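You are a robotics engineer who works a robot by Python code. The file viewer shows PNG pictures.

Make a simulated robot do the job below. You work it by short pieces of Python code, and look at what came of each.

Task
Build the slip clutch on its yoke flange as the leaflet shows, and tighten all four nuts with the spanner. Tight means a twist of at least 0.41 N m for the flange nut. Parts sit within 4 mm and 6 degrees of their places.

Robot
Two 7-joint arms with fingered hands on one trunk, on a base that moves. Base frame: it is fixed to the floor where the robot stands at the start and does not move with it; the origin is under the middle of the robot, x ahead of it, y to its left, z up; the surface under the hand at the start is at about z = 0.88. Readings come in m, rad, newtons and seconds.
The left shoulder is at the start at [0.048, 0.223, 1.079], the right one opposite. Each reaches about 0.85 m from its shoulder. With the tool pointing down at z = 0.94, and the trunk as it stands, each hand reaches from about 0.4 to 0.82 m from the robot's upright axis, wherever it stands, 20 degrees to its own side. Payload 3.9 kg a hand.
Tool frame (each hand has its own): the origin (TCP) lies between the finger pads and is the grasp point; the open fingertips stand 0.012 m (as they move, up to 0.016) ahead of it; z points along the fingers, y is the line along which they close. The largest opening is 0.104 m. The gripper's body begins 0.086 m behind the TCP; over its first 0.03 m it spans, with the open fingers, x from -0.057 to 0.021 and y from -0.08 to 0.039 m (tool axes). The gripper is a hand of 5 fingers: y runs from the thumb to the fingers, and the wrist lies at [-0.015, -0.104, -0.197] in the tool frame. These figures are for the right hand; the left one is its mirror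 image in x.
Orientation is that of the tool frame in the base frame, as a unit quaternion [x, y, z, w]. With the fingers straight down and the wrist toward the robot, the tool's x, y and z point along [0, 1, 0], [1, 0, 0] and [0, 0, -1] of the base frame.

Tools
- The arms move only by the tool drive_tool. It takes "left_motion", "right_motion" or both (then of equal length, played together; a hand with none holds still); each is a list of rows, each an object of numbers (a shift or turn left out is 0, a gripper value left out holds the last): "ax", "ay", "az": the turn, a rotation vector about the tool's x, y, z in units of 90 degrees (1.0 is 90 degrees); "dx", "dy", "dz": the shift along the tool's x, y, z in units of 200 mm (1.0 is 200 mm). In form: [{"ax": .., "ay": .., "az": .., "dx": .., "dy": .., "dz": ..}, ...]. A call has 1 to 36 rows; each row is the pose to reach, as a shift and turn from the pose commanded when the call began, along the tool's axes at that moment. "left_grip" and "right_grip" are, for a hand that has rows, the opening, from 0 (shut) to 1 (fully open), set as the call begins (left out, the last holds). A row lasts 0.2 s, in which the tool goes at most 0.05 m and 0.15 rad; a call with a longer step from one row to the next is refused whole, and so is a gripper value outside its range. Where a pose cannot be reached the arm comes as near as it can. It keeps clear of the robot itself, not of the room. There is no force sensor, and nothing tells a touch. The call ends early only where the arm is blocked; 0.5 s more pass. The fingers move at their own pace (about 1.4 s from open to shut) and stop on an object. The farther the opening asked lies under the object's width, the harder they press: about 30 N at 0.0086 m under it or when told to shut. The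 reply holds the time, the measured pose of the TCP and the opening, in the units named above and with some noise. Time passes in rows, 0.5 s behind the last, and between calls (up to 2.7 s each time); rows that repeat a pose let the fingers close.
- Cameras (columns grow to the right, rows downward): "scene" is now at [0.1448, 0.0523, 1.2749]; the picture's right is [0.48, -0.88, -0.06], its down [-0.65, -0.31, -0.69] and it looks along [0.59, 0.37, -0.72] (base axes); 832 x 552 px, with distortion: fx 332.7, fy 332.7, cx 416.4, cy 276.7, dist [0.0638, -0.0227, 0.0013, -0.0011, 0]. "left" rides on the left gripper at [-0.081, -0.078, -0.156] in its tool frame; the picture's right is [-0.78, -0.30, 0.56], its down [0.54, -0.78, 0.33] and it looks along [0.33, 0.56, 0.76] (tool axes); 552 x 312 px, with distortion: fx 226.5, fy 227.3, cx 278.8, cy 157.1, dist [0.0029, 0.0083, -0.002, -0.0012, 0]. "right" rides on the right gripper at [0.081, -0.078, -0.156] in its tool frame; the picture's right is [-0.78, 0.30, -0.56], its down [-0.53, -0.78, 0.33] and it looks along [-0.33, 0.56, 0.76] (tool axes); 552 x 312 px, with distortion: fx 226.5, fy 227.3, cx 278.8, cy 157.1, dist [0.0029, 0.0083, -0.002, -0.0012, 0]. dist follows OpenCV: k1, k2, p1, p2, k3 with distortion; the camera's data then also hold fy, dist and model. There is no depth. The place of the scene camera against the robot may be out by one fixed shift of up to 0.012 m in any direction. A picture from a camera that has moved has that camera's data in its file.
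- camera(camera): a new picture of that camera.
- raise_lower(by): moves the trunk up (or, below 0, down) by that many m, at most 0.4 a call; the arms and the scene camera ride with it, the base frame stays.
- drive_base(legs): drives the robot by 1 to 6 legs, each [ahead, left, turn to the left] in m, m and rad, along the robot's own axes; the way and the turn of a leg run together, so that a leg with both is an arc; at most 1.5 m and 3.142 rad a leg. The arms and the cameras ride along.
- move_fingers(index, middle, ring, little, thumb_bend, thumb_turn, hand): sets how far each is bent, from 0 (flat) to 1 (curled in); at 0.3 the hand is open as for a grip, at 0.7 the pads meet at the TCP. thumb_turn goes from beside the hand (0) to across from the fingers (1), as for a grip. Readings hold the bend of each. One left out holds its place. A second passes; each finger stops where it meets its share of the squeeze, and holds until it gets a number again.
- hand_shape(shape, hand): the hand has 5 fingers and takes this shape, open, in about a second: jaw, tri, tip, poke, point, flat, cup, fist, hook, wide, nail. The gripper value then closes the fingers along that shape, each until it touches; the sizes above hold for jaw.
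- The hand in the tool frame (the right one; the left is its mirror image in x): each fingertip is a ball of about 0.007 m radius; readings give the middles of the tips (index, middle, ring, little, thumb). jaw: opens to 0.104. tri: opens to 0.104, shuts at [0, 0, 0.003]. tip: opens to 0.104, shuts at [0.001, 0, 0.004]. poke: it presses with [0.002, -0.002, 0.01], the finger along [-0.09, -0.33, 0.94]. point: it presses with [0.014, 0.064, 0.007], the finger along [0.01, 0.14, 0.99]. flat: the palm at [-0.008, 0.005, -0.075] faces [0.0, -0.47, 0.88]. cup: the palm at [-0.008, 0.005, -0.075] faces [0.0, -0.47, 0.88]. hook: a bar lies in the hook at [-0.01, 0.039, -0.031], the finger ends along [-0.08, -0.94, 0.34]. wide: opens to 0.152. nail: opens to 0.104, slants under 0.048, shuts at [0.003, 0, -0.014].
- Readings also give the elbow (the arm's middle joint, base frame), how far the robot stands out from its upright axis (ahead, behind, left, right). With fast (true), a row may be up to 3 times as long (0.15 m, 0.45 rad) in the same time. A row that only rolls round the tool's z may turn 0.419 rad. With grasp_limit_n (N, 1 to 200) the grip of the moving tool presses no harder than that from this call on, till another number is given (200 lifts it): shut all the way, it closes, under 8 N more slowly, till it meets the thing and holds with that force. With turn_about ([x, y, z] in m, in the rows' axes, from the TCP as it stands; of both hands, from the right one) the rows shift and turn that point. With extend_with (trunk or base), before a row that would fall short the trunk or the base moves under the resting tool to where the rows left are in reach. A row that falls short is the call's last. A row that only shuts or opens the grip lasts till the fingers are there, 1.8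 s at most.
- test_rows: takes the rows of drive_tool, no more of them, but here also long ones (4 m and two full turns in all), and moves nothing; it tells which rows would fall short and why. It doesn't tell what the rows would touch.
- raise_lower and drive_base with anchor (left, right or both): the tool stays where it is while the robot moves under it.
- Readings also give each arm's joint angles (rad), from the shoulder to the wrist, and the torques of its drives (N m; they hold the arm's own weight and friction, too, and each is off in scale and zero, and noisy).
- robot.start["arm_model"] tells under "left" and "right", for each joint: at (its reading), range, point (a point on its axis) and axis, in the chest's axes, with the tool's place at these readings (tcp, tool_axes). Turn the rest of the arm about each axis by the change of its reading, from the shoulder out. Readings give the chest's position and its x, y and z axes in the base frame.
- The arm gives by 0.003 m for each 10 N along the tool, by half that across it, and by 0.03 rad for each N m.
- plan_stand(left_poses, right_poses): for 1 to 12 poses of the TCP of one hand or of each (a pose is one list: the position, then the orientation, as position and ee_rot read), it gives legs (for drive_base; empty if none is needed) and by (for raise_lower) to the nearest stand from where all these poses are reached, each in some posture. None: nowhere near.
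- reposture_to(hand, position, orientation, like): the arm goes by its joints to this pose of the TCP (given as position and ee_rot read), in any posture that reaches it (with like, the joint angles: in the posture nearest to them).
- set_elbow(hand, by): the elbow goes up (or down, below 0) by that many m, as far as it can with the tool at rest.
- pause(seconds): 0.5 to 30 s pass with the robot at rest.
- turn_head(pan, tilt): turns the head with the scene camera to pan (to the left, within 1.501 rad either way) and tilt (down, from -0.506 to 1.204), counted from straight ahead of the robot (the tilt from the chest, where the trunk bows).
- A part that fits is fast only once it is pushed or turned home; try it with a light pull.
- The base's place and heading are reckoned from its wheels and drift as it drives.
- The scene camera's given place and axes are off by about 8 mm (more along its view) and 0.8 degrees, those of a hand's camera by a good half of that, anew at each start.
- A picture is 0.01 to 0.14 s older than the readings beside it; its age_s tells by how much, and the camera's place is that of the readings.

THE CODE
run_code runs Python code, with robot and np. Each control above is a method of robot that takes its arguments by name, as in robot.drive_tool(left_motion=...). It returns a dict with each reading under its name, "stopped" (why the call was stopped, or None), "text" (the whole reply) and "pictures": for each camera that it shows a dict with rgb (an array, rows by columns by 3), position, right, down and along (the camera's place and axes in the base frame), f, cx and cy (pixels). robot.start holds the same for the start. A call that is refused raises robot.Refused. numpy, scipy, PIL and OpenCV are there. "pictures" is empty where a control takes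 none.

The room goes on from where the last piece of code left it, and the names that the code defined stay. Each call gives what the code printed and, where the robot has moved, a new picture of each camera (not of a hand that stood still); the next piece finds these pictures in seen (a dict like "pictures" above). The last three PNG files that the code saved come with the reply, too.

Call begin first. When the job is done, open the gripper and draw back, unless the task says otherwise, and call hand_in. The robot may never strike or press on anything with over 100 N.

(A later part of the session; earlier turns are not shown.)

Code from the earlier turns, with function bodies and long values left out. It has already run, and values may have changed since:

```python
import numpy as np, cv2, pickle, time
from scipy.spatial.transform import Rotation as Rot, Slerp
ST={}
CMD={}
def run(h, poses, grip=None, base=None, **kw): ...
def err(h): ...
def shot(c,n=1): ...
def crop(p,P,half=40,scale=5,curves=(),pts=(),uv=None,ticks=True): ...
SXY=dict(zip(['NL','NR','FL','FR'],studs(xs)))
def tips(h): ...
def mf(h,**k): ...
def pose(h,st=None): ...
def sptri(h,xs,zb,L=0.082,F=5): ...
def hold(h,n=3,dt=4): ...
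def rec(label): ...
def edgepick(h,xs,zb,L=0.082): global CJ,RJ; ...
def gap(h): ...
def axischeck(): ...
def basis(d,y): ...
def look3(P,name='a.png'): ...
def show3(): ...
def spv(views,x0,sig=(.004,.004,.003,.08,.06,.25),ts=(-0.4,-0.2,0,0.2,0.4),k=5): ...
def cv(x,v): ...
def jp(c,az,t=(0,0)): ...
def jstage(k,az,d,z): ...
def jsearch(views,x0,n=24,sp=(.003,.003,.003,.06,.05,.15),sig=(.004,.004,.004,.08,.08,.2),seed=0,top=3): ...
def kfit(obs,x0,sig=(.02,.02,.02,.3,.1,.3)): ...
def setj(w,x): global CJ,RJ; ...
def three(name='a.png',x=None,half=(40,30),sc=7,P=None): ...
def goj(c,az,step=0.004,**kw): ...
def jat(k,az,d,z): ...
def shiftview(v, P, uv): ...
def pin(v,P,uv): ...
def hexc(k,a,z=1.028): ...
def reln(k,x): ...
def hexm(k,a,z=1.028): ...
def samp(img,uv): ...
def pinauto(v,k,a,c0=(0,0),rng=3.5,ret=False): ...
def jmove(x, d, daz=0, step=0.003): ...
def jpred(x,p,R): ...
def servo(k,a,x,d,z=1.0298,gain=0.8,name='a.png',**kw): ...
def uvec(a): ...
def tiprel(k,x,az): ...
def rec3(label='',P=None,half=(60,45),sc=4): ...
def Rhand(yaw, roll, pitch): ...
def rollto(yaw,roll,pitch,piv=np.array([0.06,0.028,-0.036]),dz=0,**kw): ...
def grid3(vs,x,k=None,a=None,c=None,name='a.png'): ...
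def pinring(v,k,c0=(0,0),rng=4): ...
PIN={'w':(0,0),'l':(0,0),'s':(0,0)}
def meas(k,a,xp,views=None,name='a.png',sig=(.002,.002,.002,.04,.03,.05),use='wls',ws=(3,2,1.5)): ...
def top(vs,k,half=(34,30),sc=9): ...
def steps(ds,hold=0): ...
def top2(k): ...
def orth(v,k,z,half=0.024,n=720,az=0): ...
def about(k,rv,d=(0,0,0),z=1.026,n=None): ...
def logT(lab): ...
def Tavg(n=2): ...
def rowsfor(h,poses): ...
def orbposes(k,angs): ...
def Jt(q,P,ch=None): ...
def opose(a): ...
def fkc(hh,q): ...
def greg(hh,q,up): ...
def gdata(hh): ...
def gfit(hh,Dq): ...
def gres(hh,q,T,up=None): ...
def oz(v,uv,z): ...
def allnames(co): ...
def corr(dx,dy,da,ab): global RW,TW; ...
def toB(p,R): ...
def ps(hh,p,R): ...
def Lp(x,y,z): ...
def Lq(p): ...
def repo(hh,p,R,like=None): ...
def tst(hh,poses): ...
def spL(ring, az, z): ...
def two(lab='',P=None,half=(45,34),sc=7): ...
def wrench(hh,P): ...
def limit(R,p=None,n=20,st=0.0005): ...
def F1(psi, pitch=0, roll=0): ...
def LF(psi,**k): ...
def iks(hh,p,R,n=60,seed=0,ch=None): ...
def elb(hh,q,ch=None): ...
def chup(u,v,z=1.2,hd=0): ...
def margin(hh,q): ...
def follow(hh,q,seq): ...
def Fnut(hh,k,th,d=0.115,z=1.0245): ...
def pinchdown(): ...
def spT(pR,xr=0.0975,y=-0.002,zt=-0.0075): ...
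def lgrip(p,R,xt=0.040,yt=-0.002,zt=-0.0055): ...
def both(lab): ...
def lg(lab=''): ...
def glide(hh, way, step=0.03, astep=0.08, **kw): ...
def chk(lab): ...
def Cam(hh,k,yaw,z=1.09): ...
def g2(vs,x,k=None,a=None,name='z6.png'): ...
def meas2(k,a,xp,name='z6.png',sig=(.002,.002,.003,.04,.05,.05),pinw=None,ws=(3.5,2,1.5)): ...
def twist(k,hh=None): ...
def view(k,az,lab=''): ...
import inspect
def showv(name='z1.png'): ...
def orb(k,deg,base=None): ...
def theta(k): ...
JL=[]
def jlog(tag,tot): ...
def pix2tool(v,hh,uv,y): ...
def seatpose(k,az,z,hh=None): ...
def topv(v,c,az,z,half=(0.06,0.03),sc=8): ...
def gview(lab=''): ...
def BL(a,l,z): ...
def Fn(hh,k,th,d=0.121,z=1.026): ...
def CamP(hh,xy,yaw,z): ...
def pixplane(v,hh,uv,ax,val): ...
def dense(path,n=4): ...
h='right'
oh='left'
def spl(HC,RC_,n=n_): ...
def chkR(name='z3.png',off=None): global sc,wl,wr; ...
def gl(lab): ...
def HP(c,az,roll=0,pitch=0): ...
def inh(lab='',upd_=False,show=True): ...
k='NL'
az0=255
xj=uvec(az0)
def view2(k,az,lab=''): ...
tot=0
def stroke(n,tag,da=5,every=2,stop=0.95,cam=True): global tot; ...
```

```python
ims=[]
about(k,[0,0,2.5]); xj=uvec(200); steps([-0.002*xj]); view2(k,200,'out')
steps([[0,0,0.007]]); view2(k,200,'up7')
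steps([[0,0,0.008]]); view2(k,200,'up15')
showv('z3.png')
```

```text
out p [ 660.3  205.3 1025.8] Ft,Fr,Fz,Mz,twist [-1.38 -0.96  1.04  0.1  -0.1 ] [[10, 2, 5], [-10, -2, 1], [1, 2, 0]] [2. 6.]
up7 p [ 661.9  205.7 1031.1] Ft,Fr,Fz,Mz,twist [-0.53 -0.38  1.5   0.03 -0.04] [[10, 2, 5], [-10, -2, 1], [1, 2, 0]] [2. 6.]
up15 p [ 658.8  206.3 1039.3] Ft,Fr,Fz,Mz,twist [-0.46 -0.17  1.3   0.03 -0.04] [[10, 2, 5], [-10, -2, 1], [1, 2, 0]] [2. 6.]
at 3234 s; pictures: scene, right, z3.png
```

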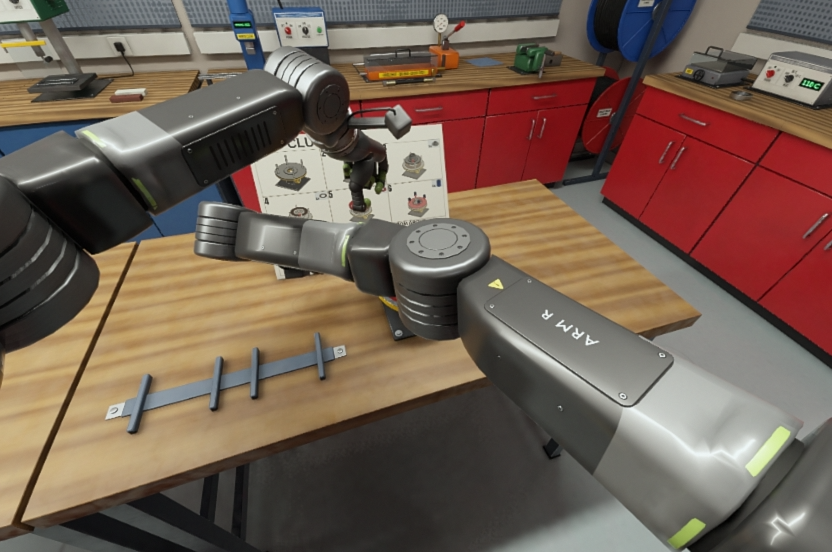

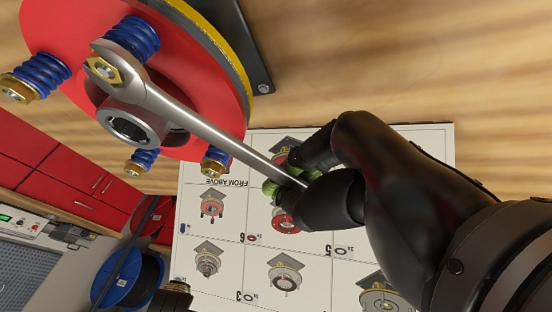

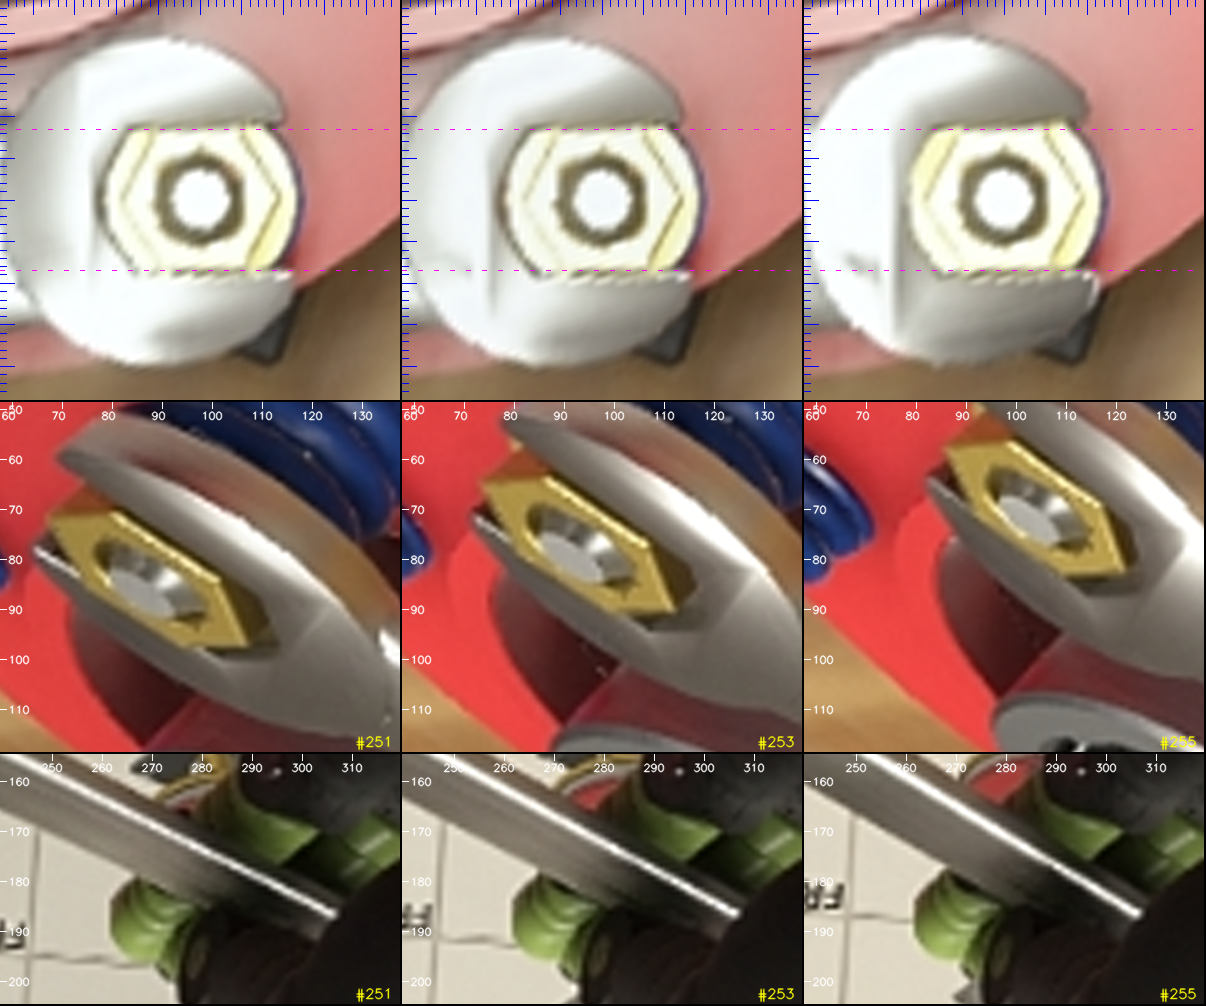

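```python
xj=uvec(202); yj=uvec(292)
def view2(k,az,lab=''):
    w=shot(h,1); ov=pinring(shot(oh,2),k,PIN['l']); PIN['l']=tuple(ov['pin']); print(lab,'p',(pose(h)[0]*1e3).round(1),'Ft,Fr,Fz,Mz,twist',twist(k).round(2),(tips(h)[[0,1,4]]*1e3).round(0).astype(int).tolist(),ov['pin'])
    ims.append([orth(ov,k,1.028,n=400,az=az),crop(w,np.r_[SXY[k],1.03],(40,35),5),crop(w,None,(40,25),5,uv=(280,180))]); return w,ov
def pitch(a,d=(0,0,0),ax=None):
    pc,Rc=CMD[h]; ax=yj if ax is None else ax; n=max(2,int(abs(a)/1.2)+1)
    return run(h,[(pc+np.array(d)*t,Rot.from_rotvec(-np.radians(a)*t*ax).as_matrix()@Rc) for t in np.arange(1,n+1)/n])
ims=[]
pitch(3.3,d=(0,0,-0.008)); view2(k,200,'p3')
pitch(2.5); view2(k,200,'p6')
pitch(2.5); view2(k,200,'p8')
showv('z1.png')
```

```text
p3 p [ 660.   204.1 1030.9] Ft,Fr,Fz,Mz,twist [ 0.05  0.4  -0.09  0.02  0.03] [[10, 2, 5], [-10, -2, -2], [1, 2, 0]] [2. 6.]
p6 p [ 660.3  204.8 1031.4] Ft,Fr,Fz,Mz,twist [0.62 0.19 0.9  0.01 0.1 ] [[10, 2, 5], [-10, -2, -2], [1, 2, 0]] [2. 6.]
p8 p [ 662.1  203.8 1031. ] Ft,Fr,Fz,Mz,twist [ 0.62  0.37  0.68 -0.04  0.05] [[10, 2, 5], [-10, -2, -2], [1, 2, 0]] [2. 6.]
at 3237 s; pictures: scene, right, z1.png
```

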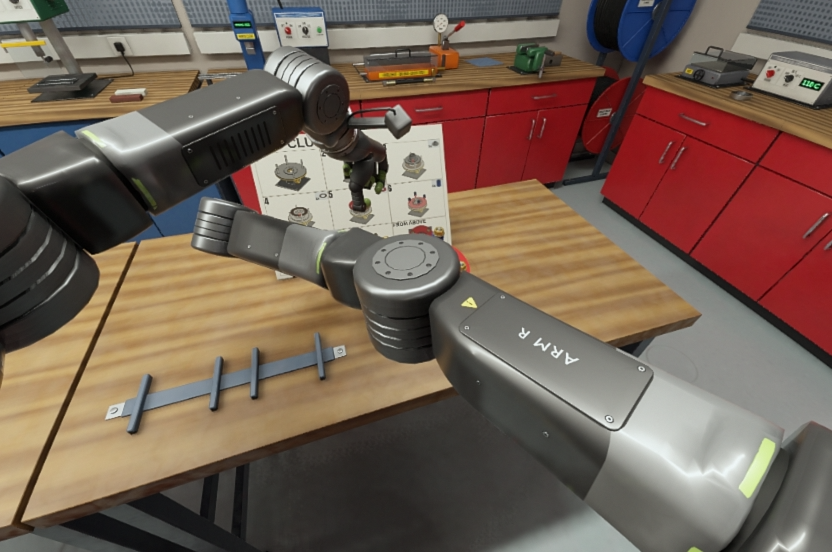

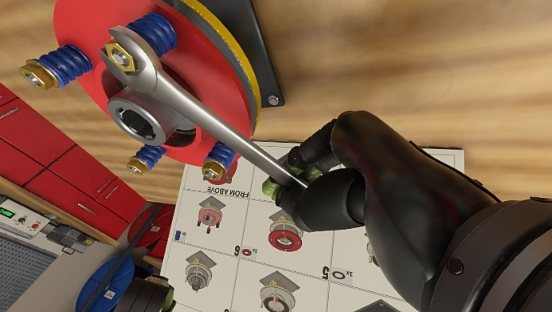

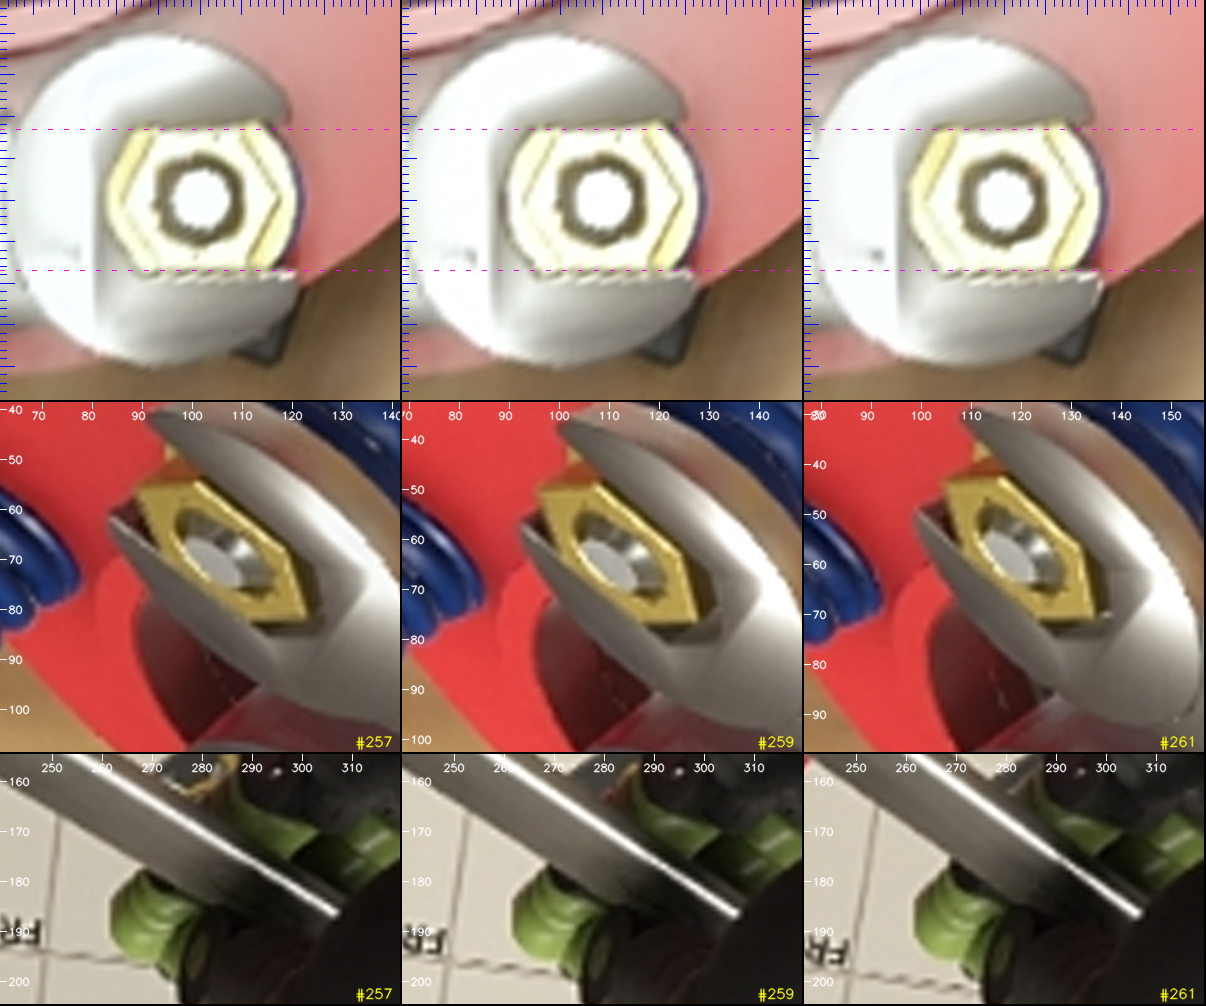

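```python
ims=[]
about(k,[0,0,-1.3]); view2(k,200,'y-1.3')
steps([-0.002*xj]); view2(k,200,'out')
showv('z2.png')
```

```text
y-1.3 p [ 662.6  201.5 1032.1] Ft,Fr,Fz,Mz,twist [ 0.48 -0.12  0.62  0.02  0.09] [[10, 2, 5], [-10, -2, -2], [1, 2, 0]] [2. 6.]
out p [ 662.9  200.9 1032.1] Ft,Fr,Fz,Mz,twist [-0.5   0.23  1.34  0.01 -0.07] [[10, 2, 5], [-10, -2, -2], [1, 2, 0]] [2. 6.]
at 3238 s; pictures: scene, z2.png
```

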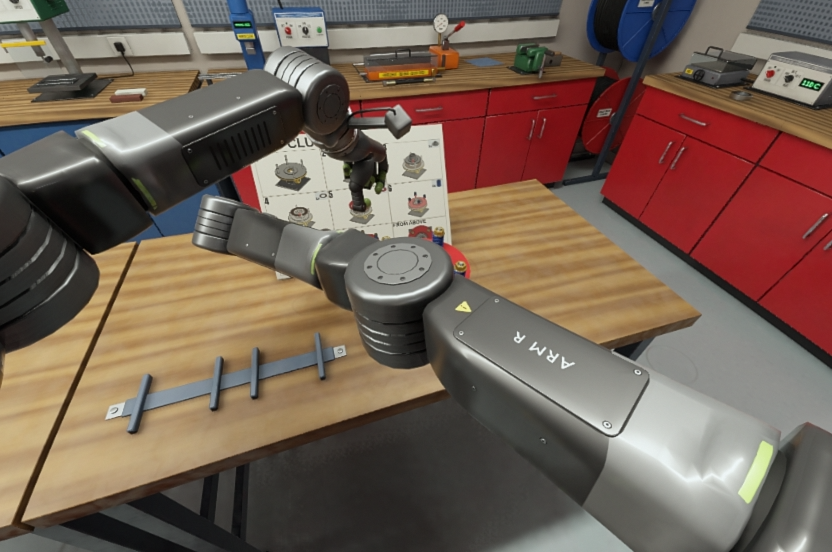

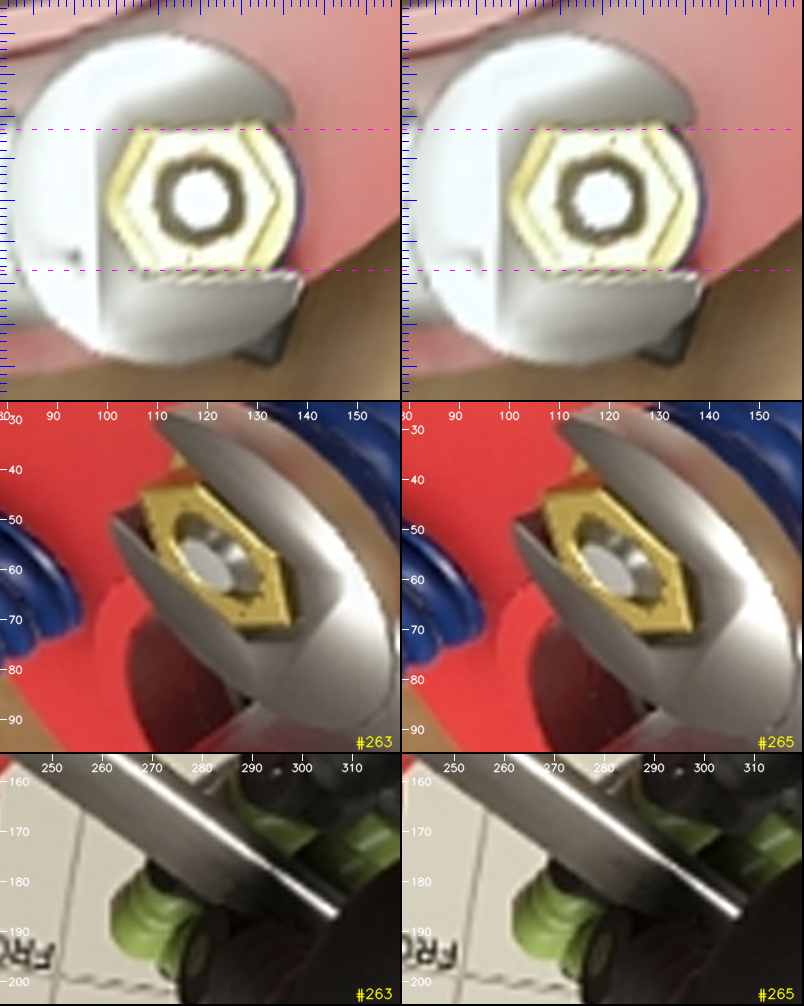

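```python
tg=CamP('left',(0.595,0.175),-35,1.125); print(tg[0],tst('left',[tg]).split('\n')[0])
if 'every row' in tst('left',[tg]): glide('left',[tg],step=0.03)
def gview(lab='',thh=None):
    w=shot(h,1); ov=pinring(shot(oh,2),k,PIN['l'],rng=5); PIN['l']=tuple(ov['pin']); p,R=pose(h); th=thh if thh is not None else theta(k)
    im,mark=topv(ov,np.r_[SXY[k]+0.08*uvec(th)[:2],0],th,1.027,(0.11,0.04),6); mark(p,(255,0,0))
    for i in (0,1,4): mark(p+R@tips(h)[i],(255,255,0))
    print(lab,'th %.1f d %.1f z %.1f'%(theta(k),np.linalg.norm(p[:2]-SXY[k])*1e3,p[2]*1e3),(tips(h)[[0,1,4]]*1e3).round(0).astype(int).tolist(),ST[h+'_width'],ST[h+'_bend'],twist(k).round(2))
    return im,np.concatenate([np.array(crop(w,np.r_[SXY[k],1.028],(40,24),6))[:288,:480],np.array(crop(w,None,(50,24),6,uv=(280,185)))[:288,:600]],1)
a=gview('0',37); ims=[[*a]]; showv('z3.png'); print(pose(h)[1].round(3))
```

```text
[0.7054 0.1966 1.125 ] every row is in reach
0 th 27.9 d 144.6 z 1032.1 [[10, 2, 5], [-10, -2, -2], [1, 2, 0]] 0.0002 [0.71, 0.74, 1.0, 1.0, 0.76, 1.0] [ 0.16  0.21  0.64 -0.    0.02]
[[-0.823 -0.086  0.561]
 [-0.565  0.035 -0.824]
 [ 0.051 -0.996 -0.077]]
at 3241 s; pictures: scene, left, z3.png
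```

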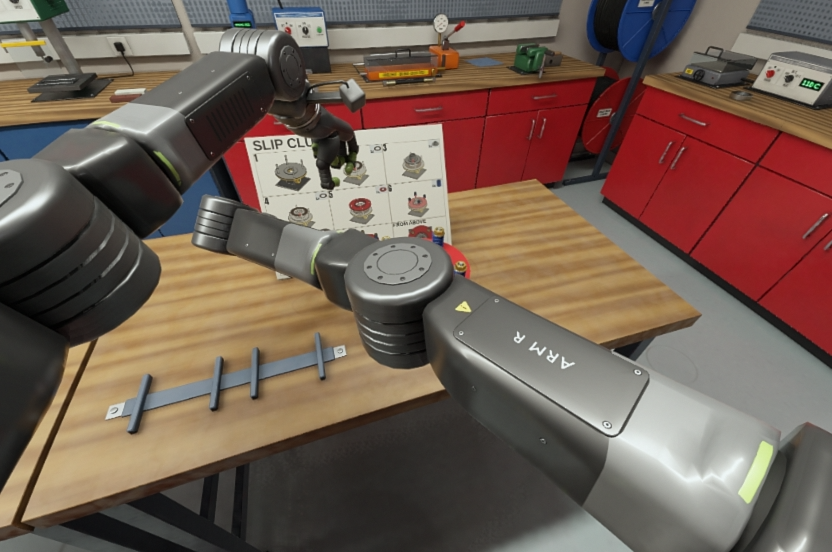

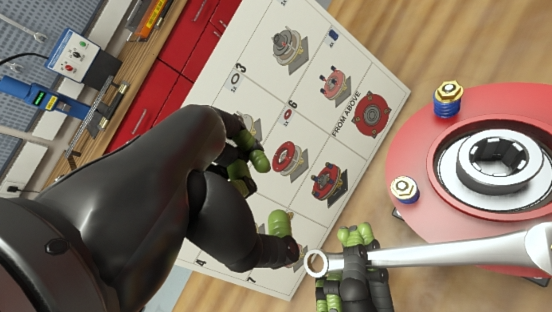

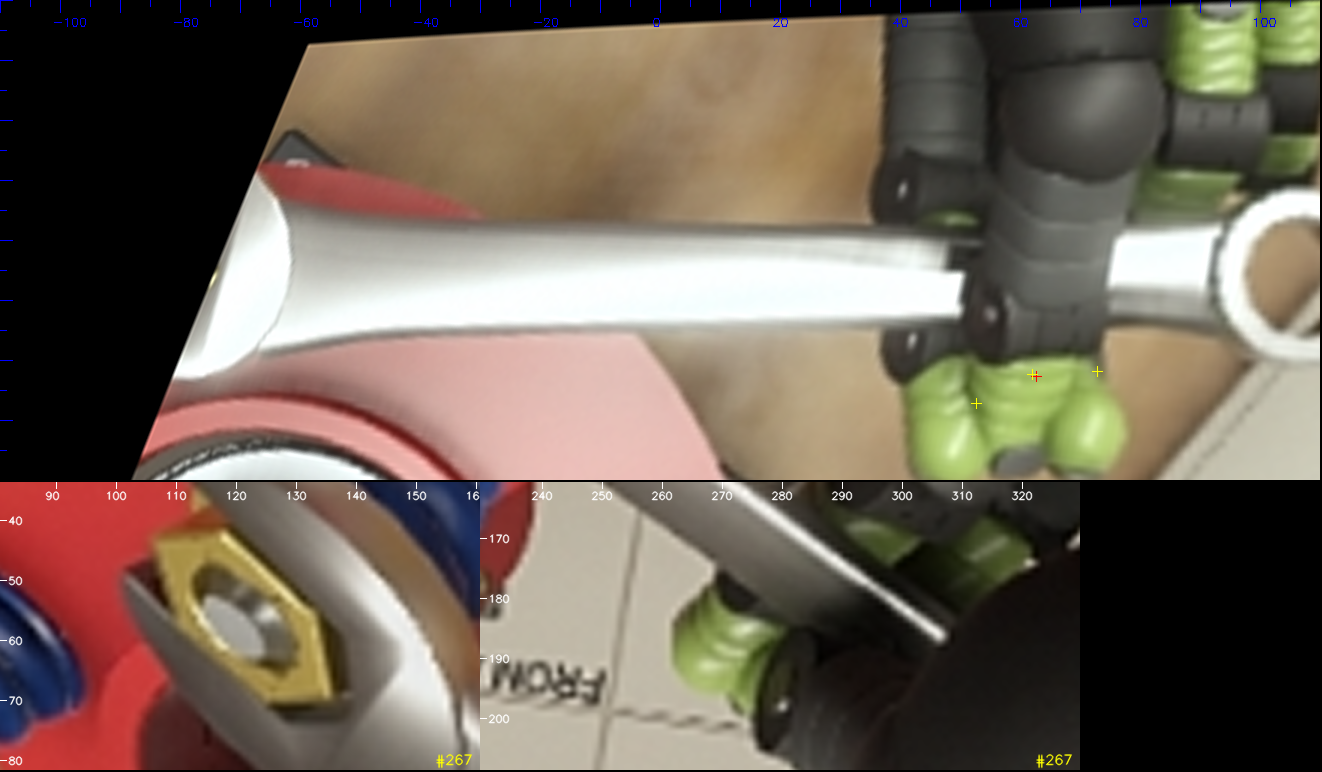

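```python
PIN['l']=(2,6); PK='FL'
def gview(lab='',thh=None):
    w=shot(h,1); ov=pinring(shot(oh,2),PK,PIN['l'],rng=4); p,R=pose(h); th=thh if thh is not None else theta(k)
    im,mark=topv(ov,np.r_[SXY[k]+0.12*uvec(th)[:2],0],th,1.027,(0.07,0.04),7); mark(p,(255,0,0))
    for i in (0,1,4): mark(p+R@tips(h)[i],(255,255,0))
    print(lab,'th %.1f d %.1f z %.1f'%(theta(k),np.linalg.norm(p[:2]-SXY[k])*1e3,p[2]*1e3),(tips(h)[[0,1,4]]*1e3).round(0).astype(int).tolist(),ST[h+'_width'],ST[h+'_bend'],twist(k).round(2),ov['pin'])
    return [im,np.concatenate([np.array(crop(w,np.r_[SXY[k],1.028],(35,24),6))[:288,:420],np.array(crop(w,None,(46,24),6,uv=(280,185)))[:288,:552]],1)]
TH=37; RF=F1(TH-90,roll=4)
pc,Rc=CMD[h]; Rm=Rc@Rot.from_rotvec(Rot.from_matrix(Rc.T@RF).as_rotvec()*0.5).as_matrix()
run(h,[(pc+[0,0,0.001],Rm),(pc+[0,0,0.003],RF),(pc+[0,0,0.004],RF)],grip=0.10)
a=gview('g.10',TH)
run(h,[(pc+[0,0,0.007],RF),(pc+[0,0,0.009],RF)],grip=0.25)
b=gview('g.25',TH)
ims=[a,b]; showv('z1.png')
```

```text
g.10 th 28.2 d 144.5 z 1035.7 [[9, 14, 3], [-9, 10, 3], [0, -10, 3]] 0.0117 [0.65, 0.69, 0.98, 0.99, 0.67, 1.0] [0.08 0.44 0.15 0.06 0.07] [1.75 3.5 ]
g.25 th 28.1 d 144.3 z 1038.3 [[8, 21, 4], [-9, 20, 4], [0, -22, 3]] 0.0292 [0.59, 0.6, 0.94, 0.96, 0.59, 1.0] [ 0.48 -0.26  0.33  0.06  0.13] [1.75 3.5 ]
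at 3243 s; pictures: scene, right, z1.png
```

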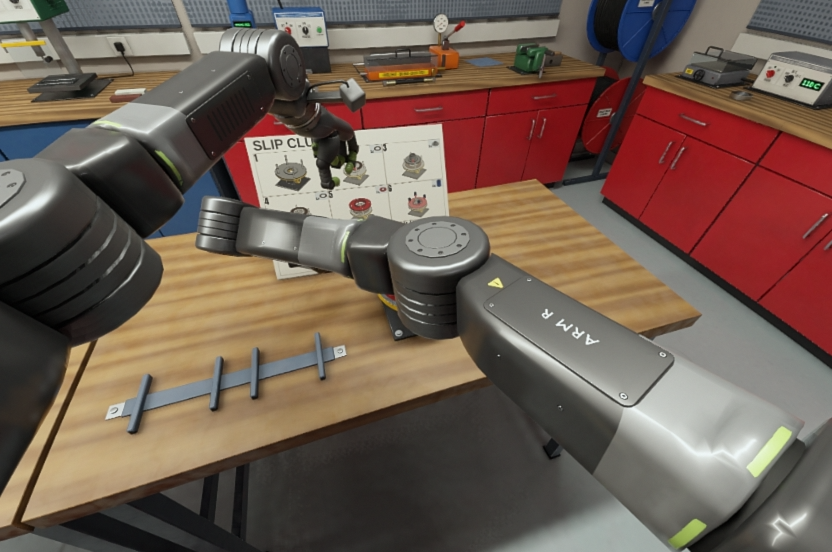

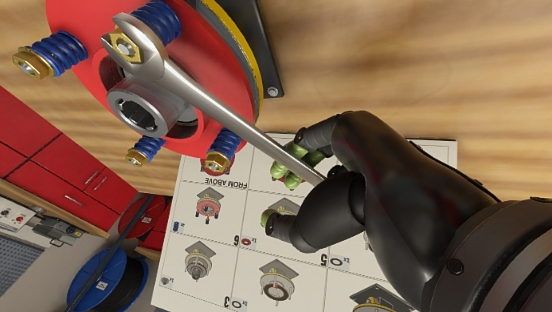

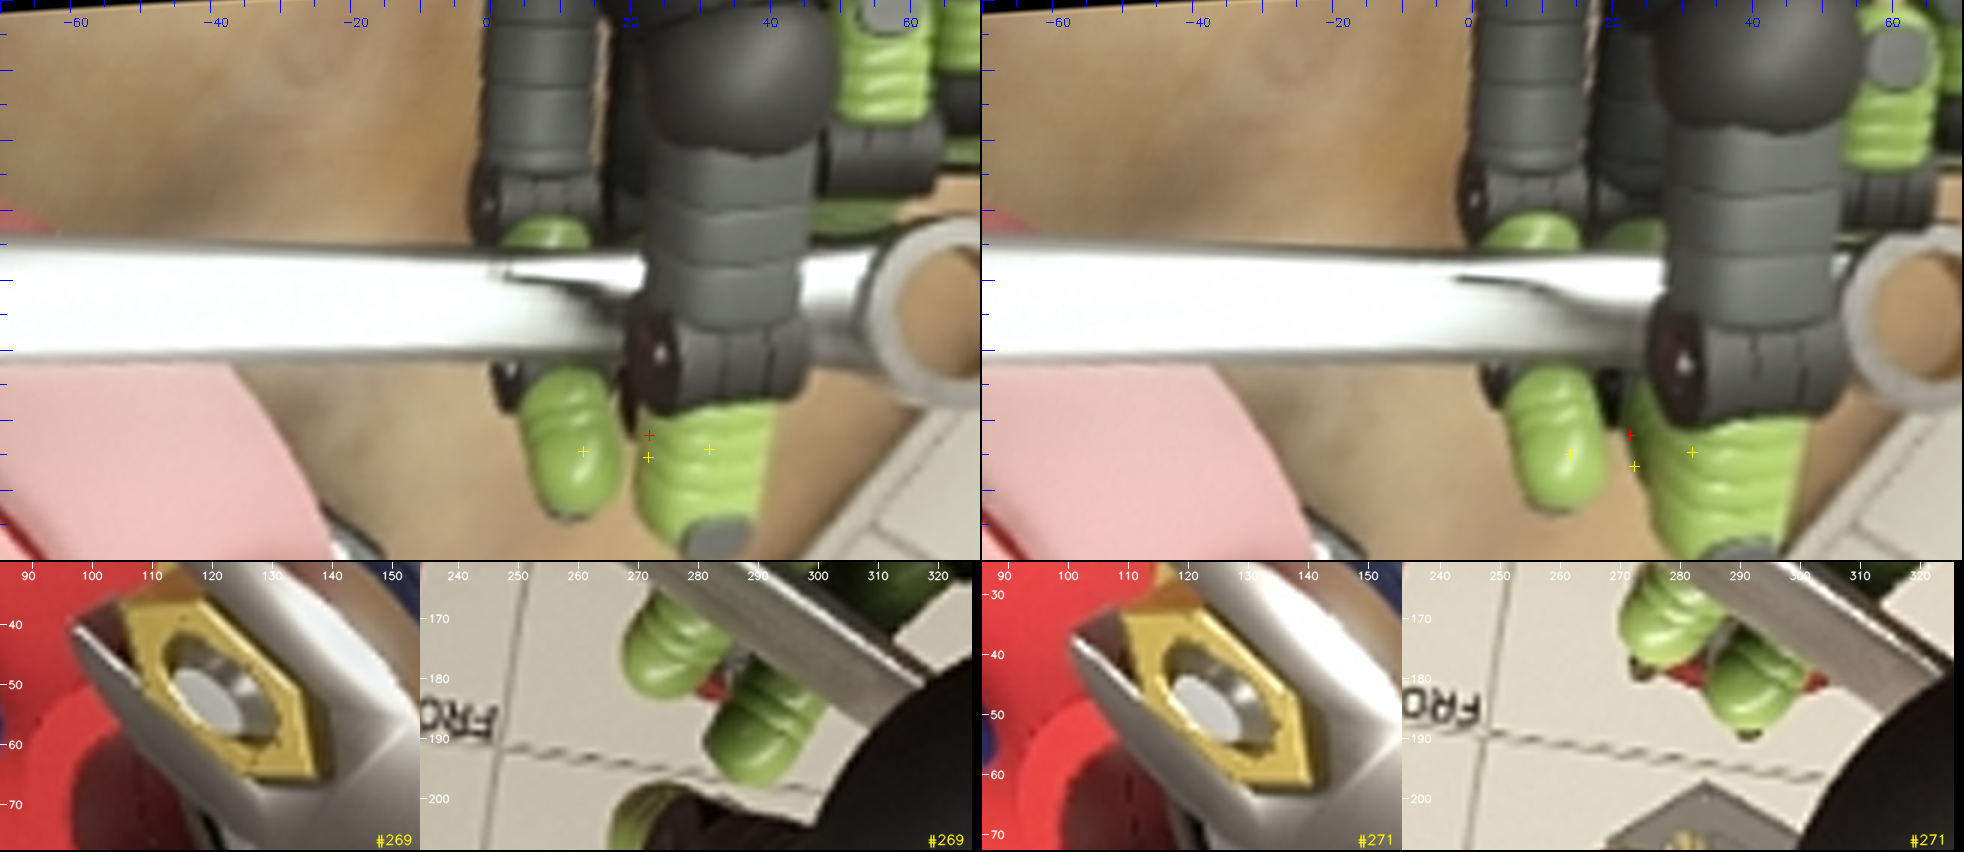

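```python
er=uvec(TH); et=uvec(TH+90)
pc,Rc=CMD[h]; glide(h,[(pc+0.009*et-0.010*er+[0,0,-0.002],RF)],step=0.004); a=gview('1',TH)
pc,Rc=CMD[h]; glide(h,[(pc+0.009*et-0.010*er+[0,0,-0.002],RF)],step=0.004); b=gview('2',TH)
ims=[a,b]; showv('z2.png')
```

```text
1 th 31.6 d 134.2 z 1038.8 [[10, 20, 4], [-9, 20, 4], [0, -22, 3]] 0.0271 [0.6, 0.6, 0.95, 0.96, 0.59, 1.0] [-0.63 -0.28  1.19  0.06 -0.03] [1.75 3.5 ]
2 th 34.7 d 123.6 z 1035.5 [[8, 20, 4], [-9, 20, 4], [0, -22, 3]] 0.0278 [0.6, 0.6, 0.95, 0.96, 0.59, 1.0] [-1.19 -0.6   1.05  0.09 -0.06] [1.75 3.5 ]
at 3247 s; pictures: scene, right, z2.png
```

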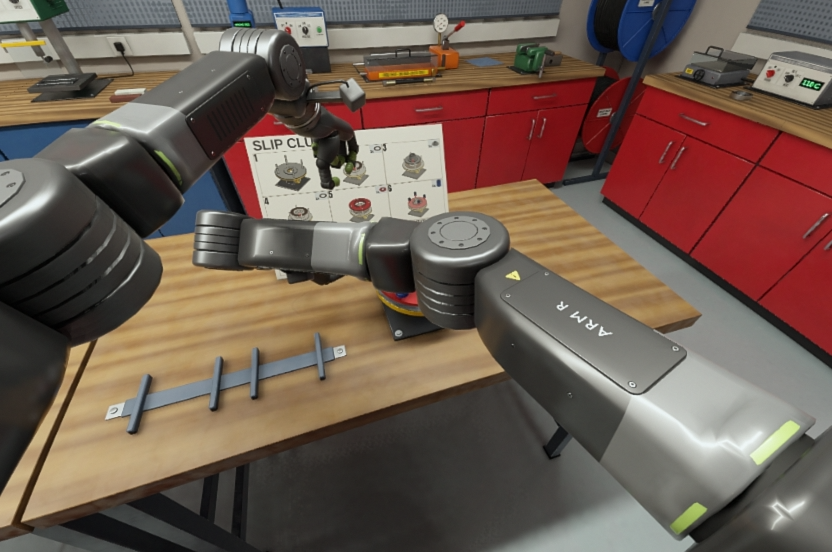

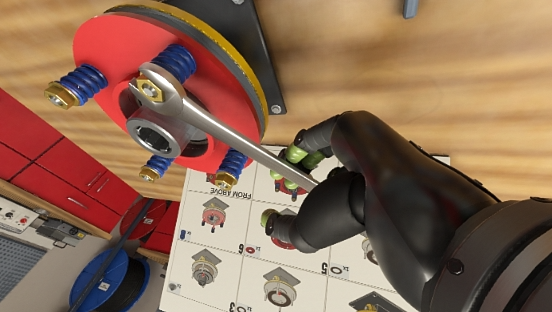

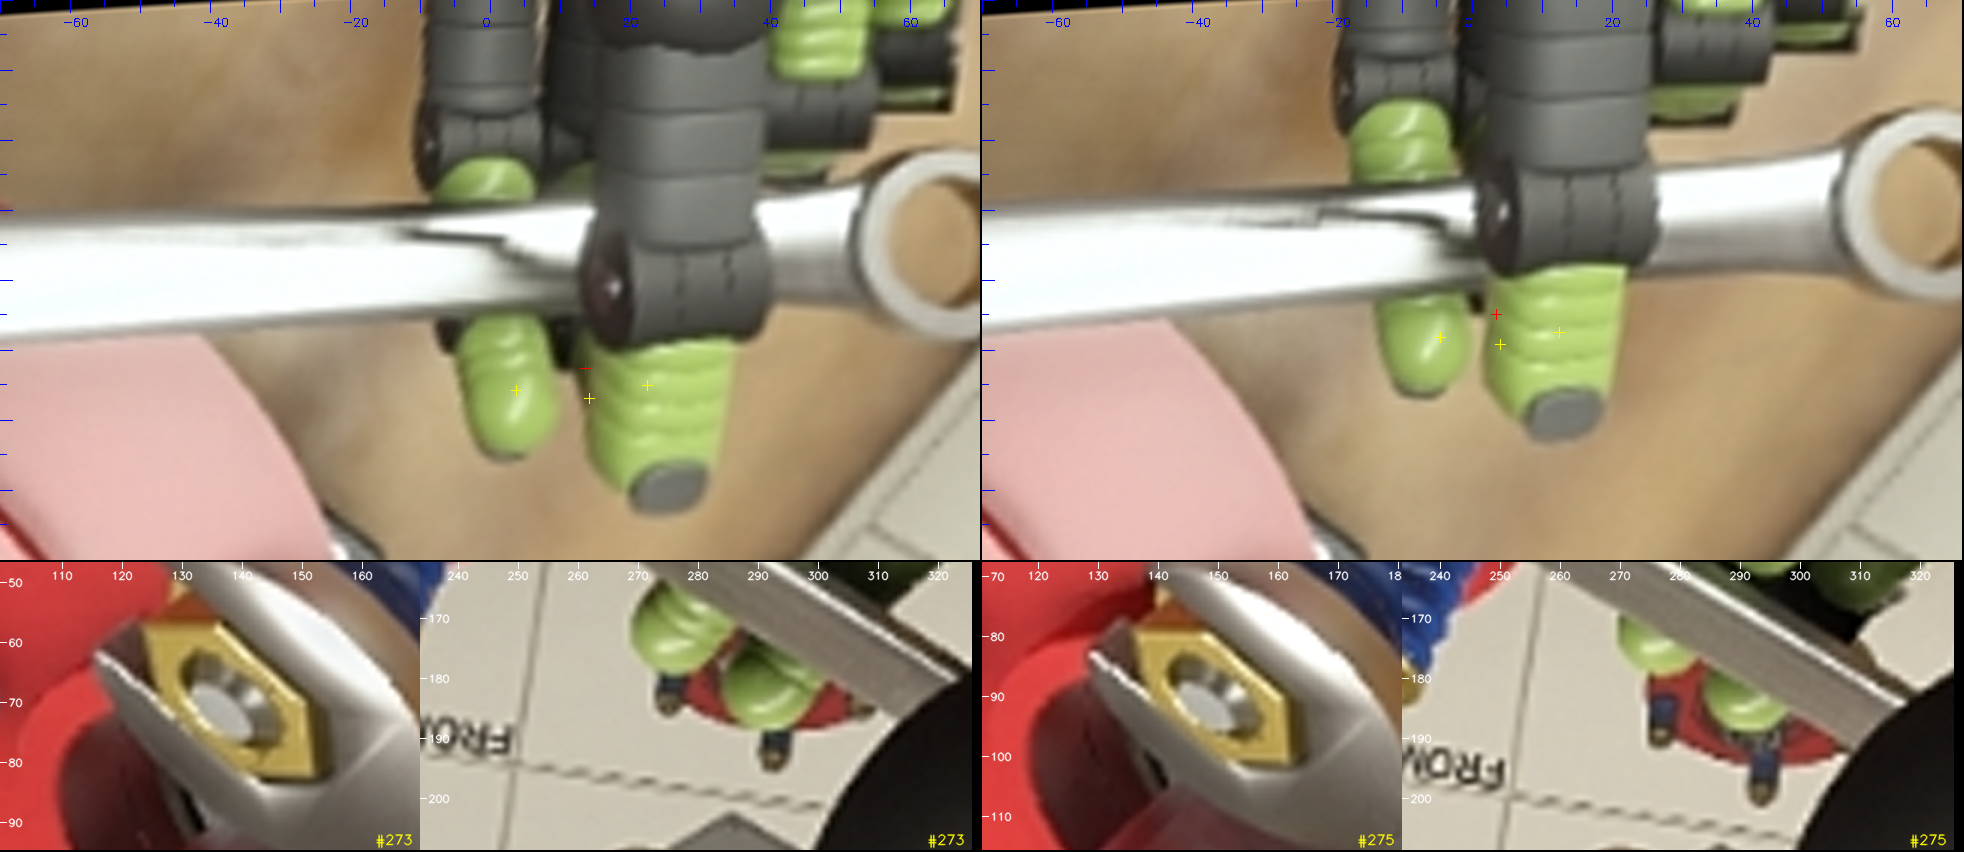

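```python
TH=41; er=uvec(TH); et=uvec(TH+90); RF=F1(TH-90,roll=4)
pc,Rc=CMD[h]; glide(h,[(pc+0.007*et-0.003*er+[0,0,-0.0015],RF)],step=0.003); a=gview('3',TH)
pc,Rc=CMD[h]; glide(h,[(pc+0.005*et-0.002*er+[0,0,-0.0005],RF)],step=0.003); b=gview('4',TH)
ims=[a,b]; showv('z3.png')
```

```text
3 th 38.3 d 119.8 z 1032.8 [[9, 20, 4], [-9, 21, 4], [0, -22, 3]] 0.0283 [0.6, 0.6, 0.95, 0.96, 0.59, 1.0] [-2.   -0.64  0.8   0.07 -0.17] [0.5  3.25]
4 th 40.4 d 117.5 z 1033.3 [[9, 20, 4], [-8, 20, 4], [0, -22, 3]] 0.0274 [0.6, 0.6, 0.95, 0.96, 0.59, 1.0] [-0.83 -0.88  0.79  0.07 -0.03] [0.75 3.25]
at 3249 s; pictures: scene, right, z3.png
```

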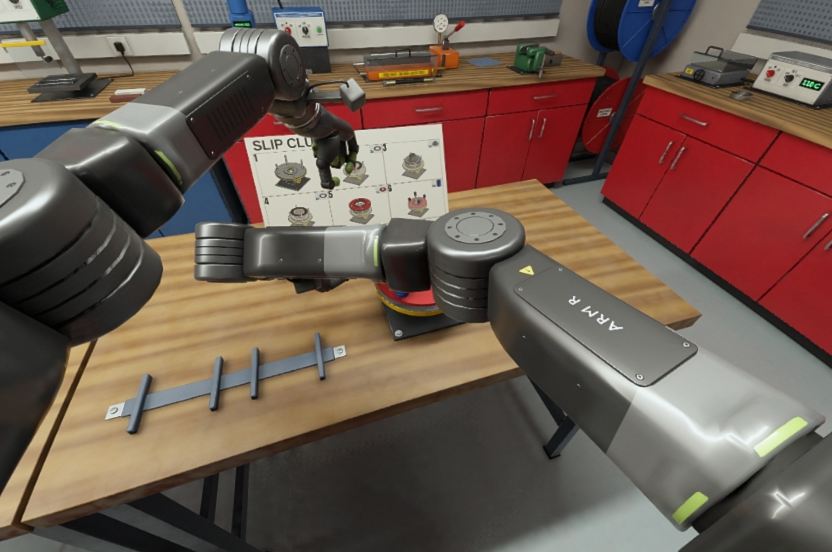

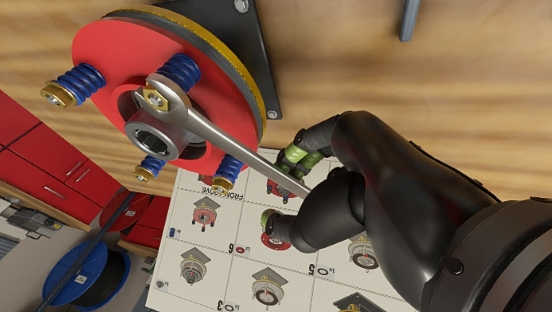

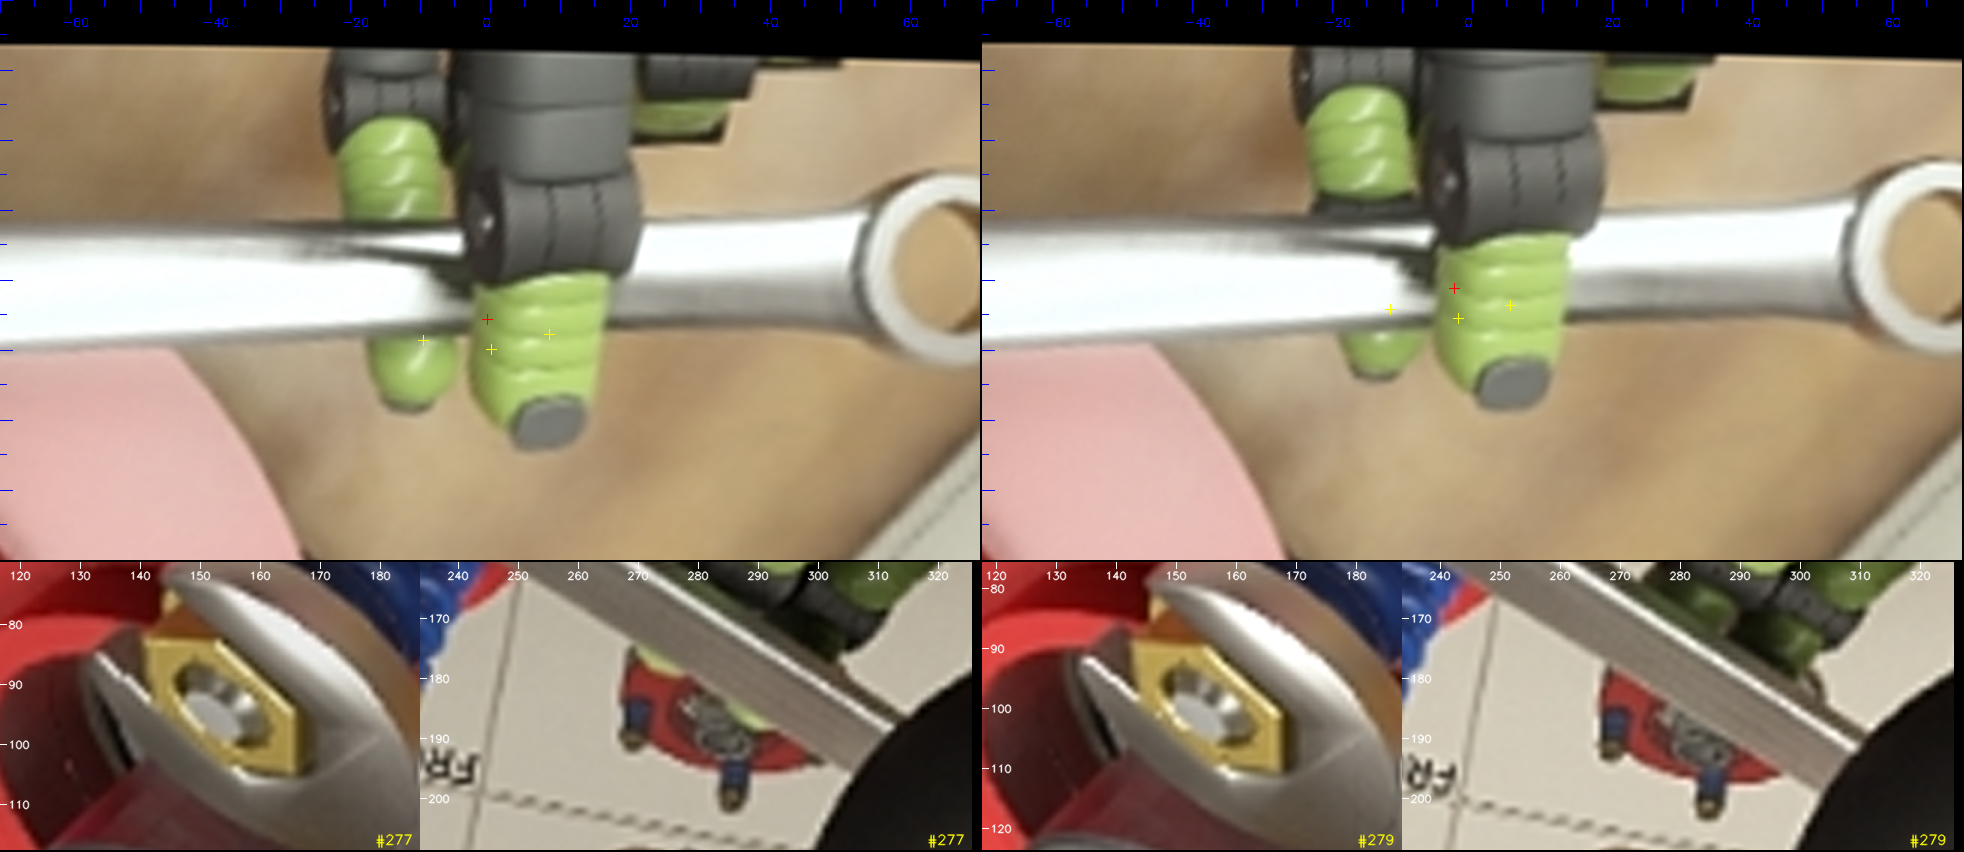

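```python
pc,Rc=CMD[h]; glide(h,[(pc+0.0035*et+[0,0,-0.0005],RF)],step=0.002)
pc,Rc=CMD[h]; run(h,[(pc+[0,0,-0.003],RF),(pc+[0,0,-0.005],RF)],grip=0.15); a=gview('g.15',TH)
run(h,[(pc+[0,0,-0.007],RF),(pc+[0,0,-0.0085],RF)],grip=0.08); b=gview('g.08',TH)
ims=[a,b]; showv('z1.png'); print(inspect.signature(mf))
```

```text
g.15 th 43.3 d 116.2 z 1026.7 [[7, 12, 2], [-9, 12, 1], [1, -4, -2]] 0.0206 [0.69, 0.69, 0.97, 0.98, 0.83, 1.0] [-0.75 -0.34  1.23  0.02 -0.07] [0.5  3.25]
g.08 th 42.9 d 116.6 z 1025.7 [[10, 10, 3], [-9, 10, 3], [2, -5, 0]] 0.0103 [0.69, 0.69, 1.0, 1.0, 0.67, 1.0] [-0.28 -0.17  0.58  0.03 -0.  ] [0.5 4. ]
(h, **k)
at 3252 s; pictures: scene, right, z1.png
```

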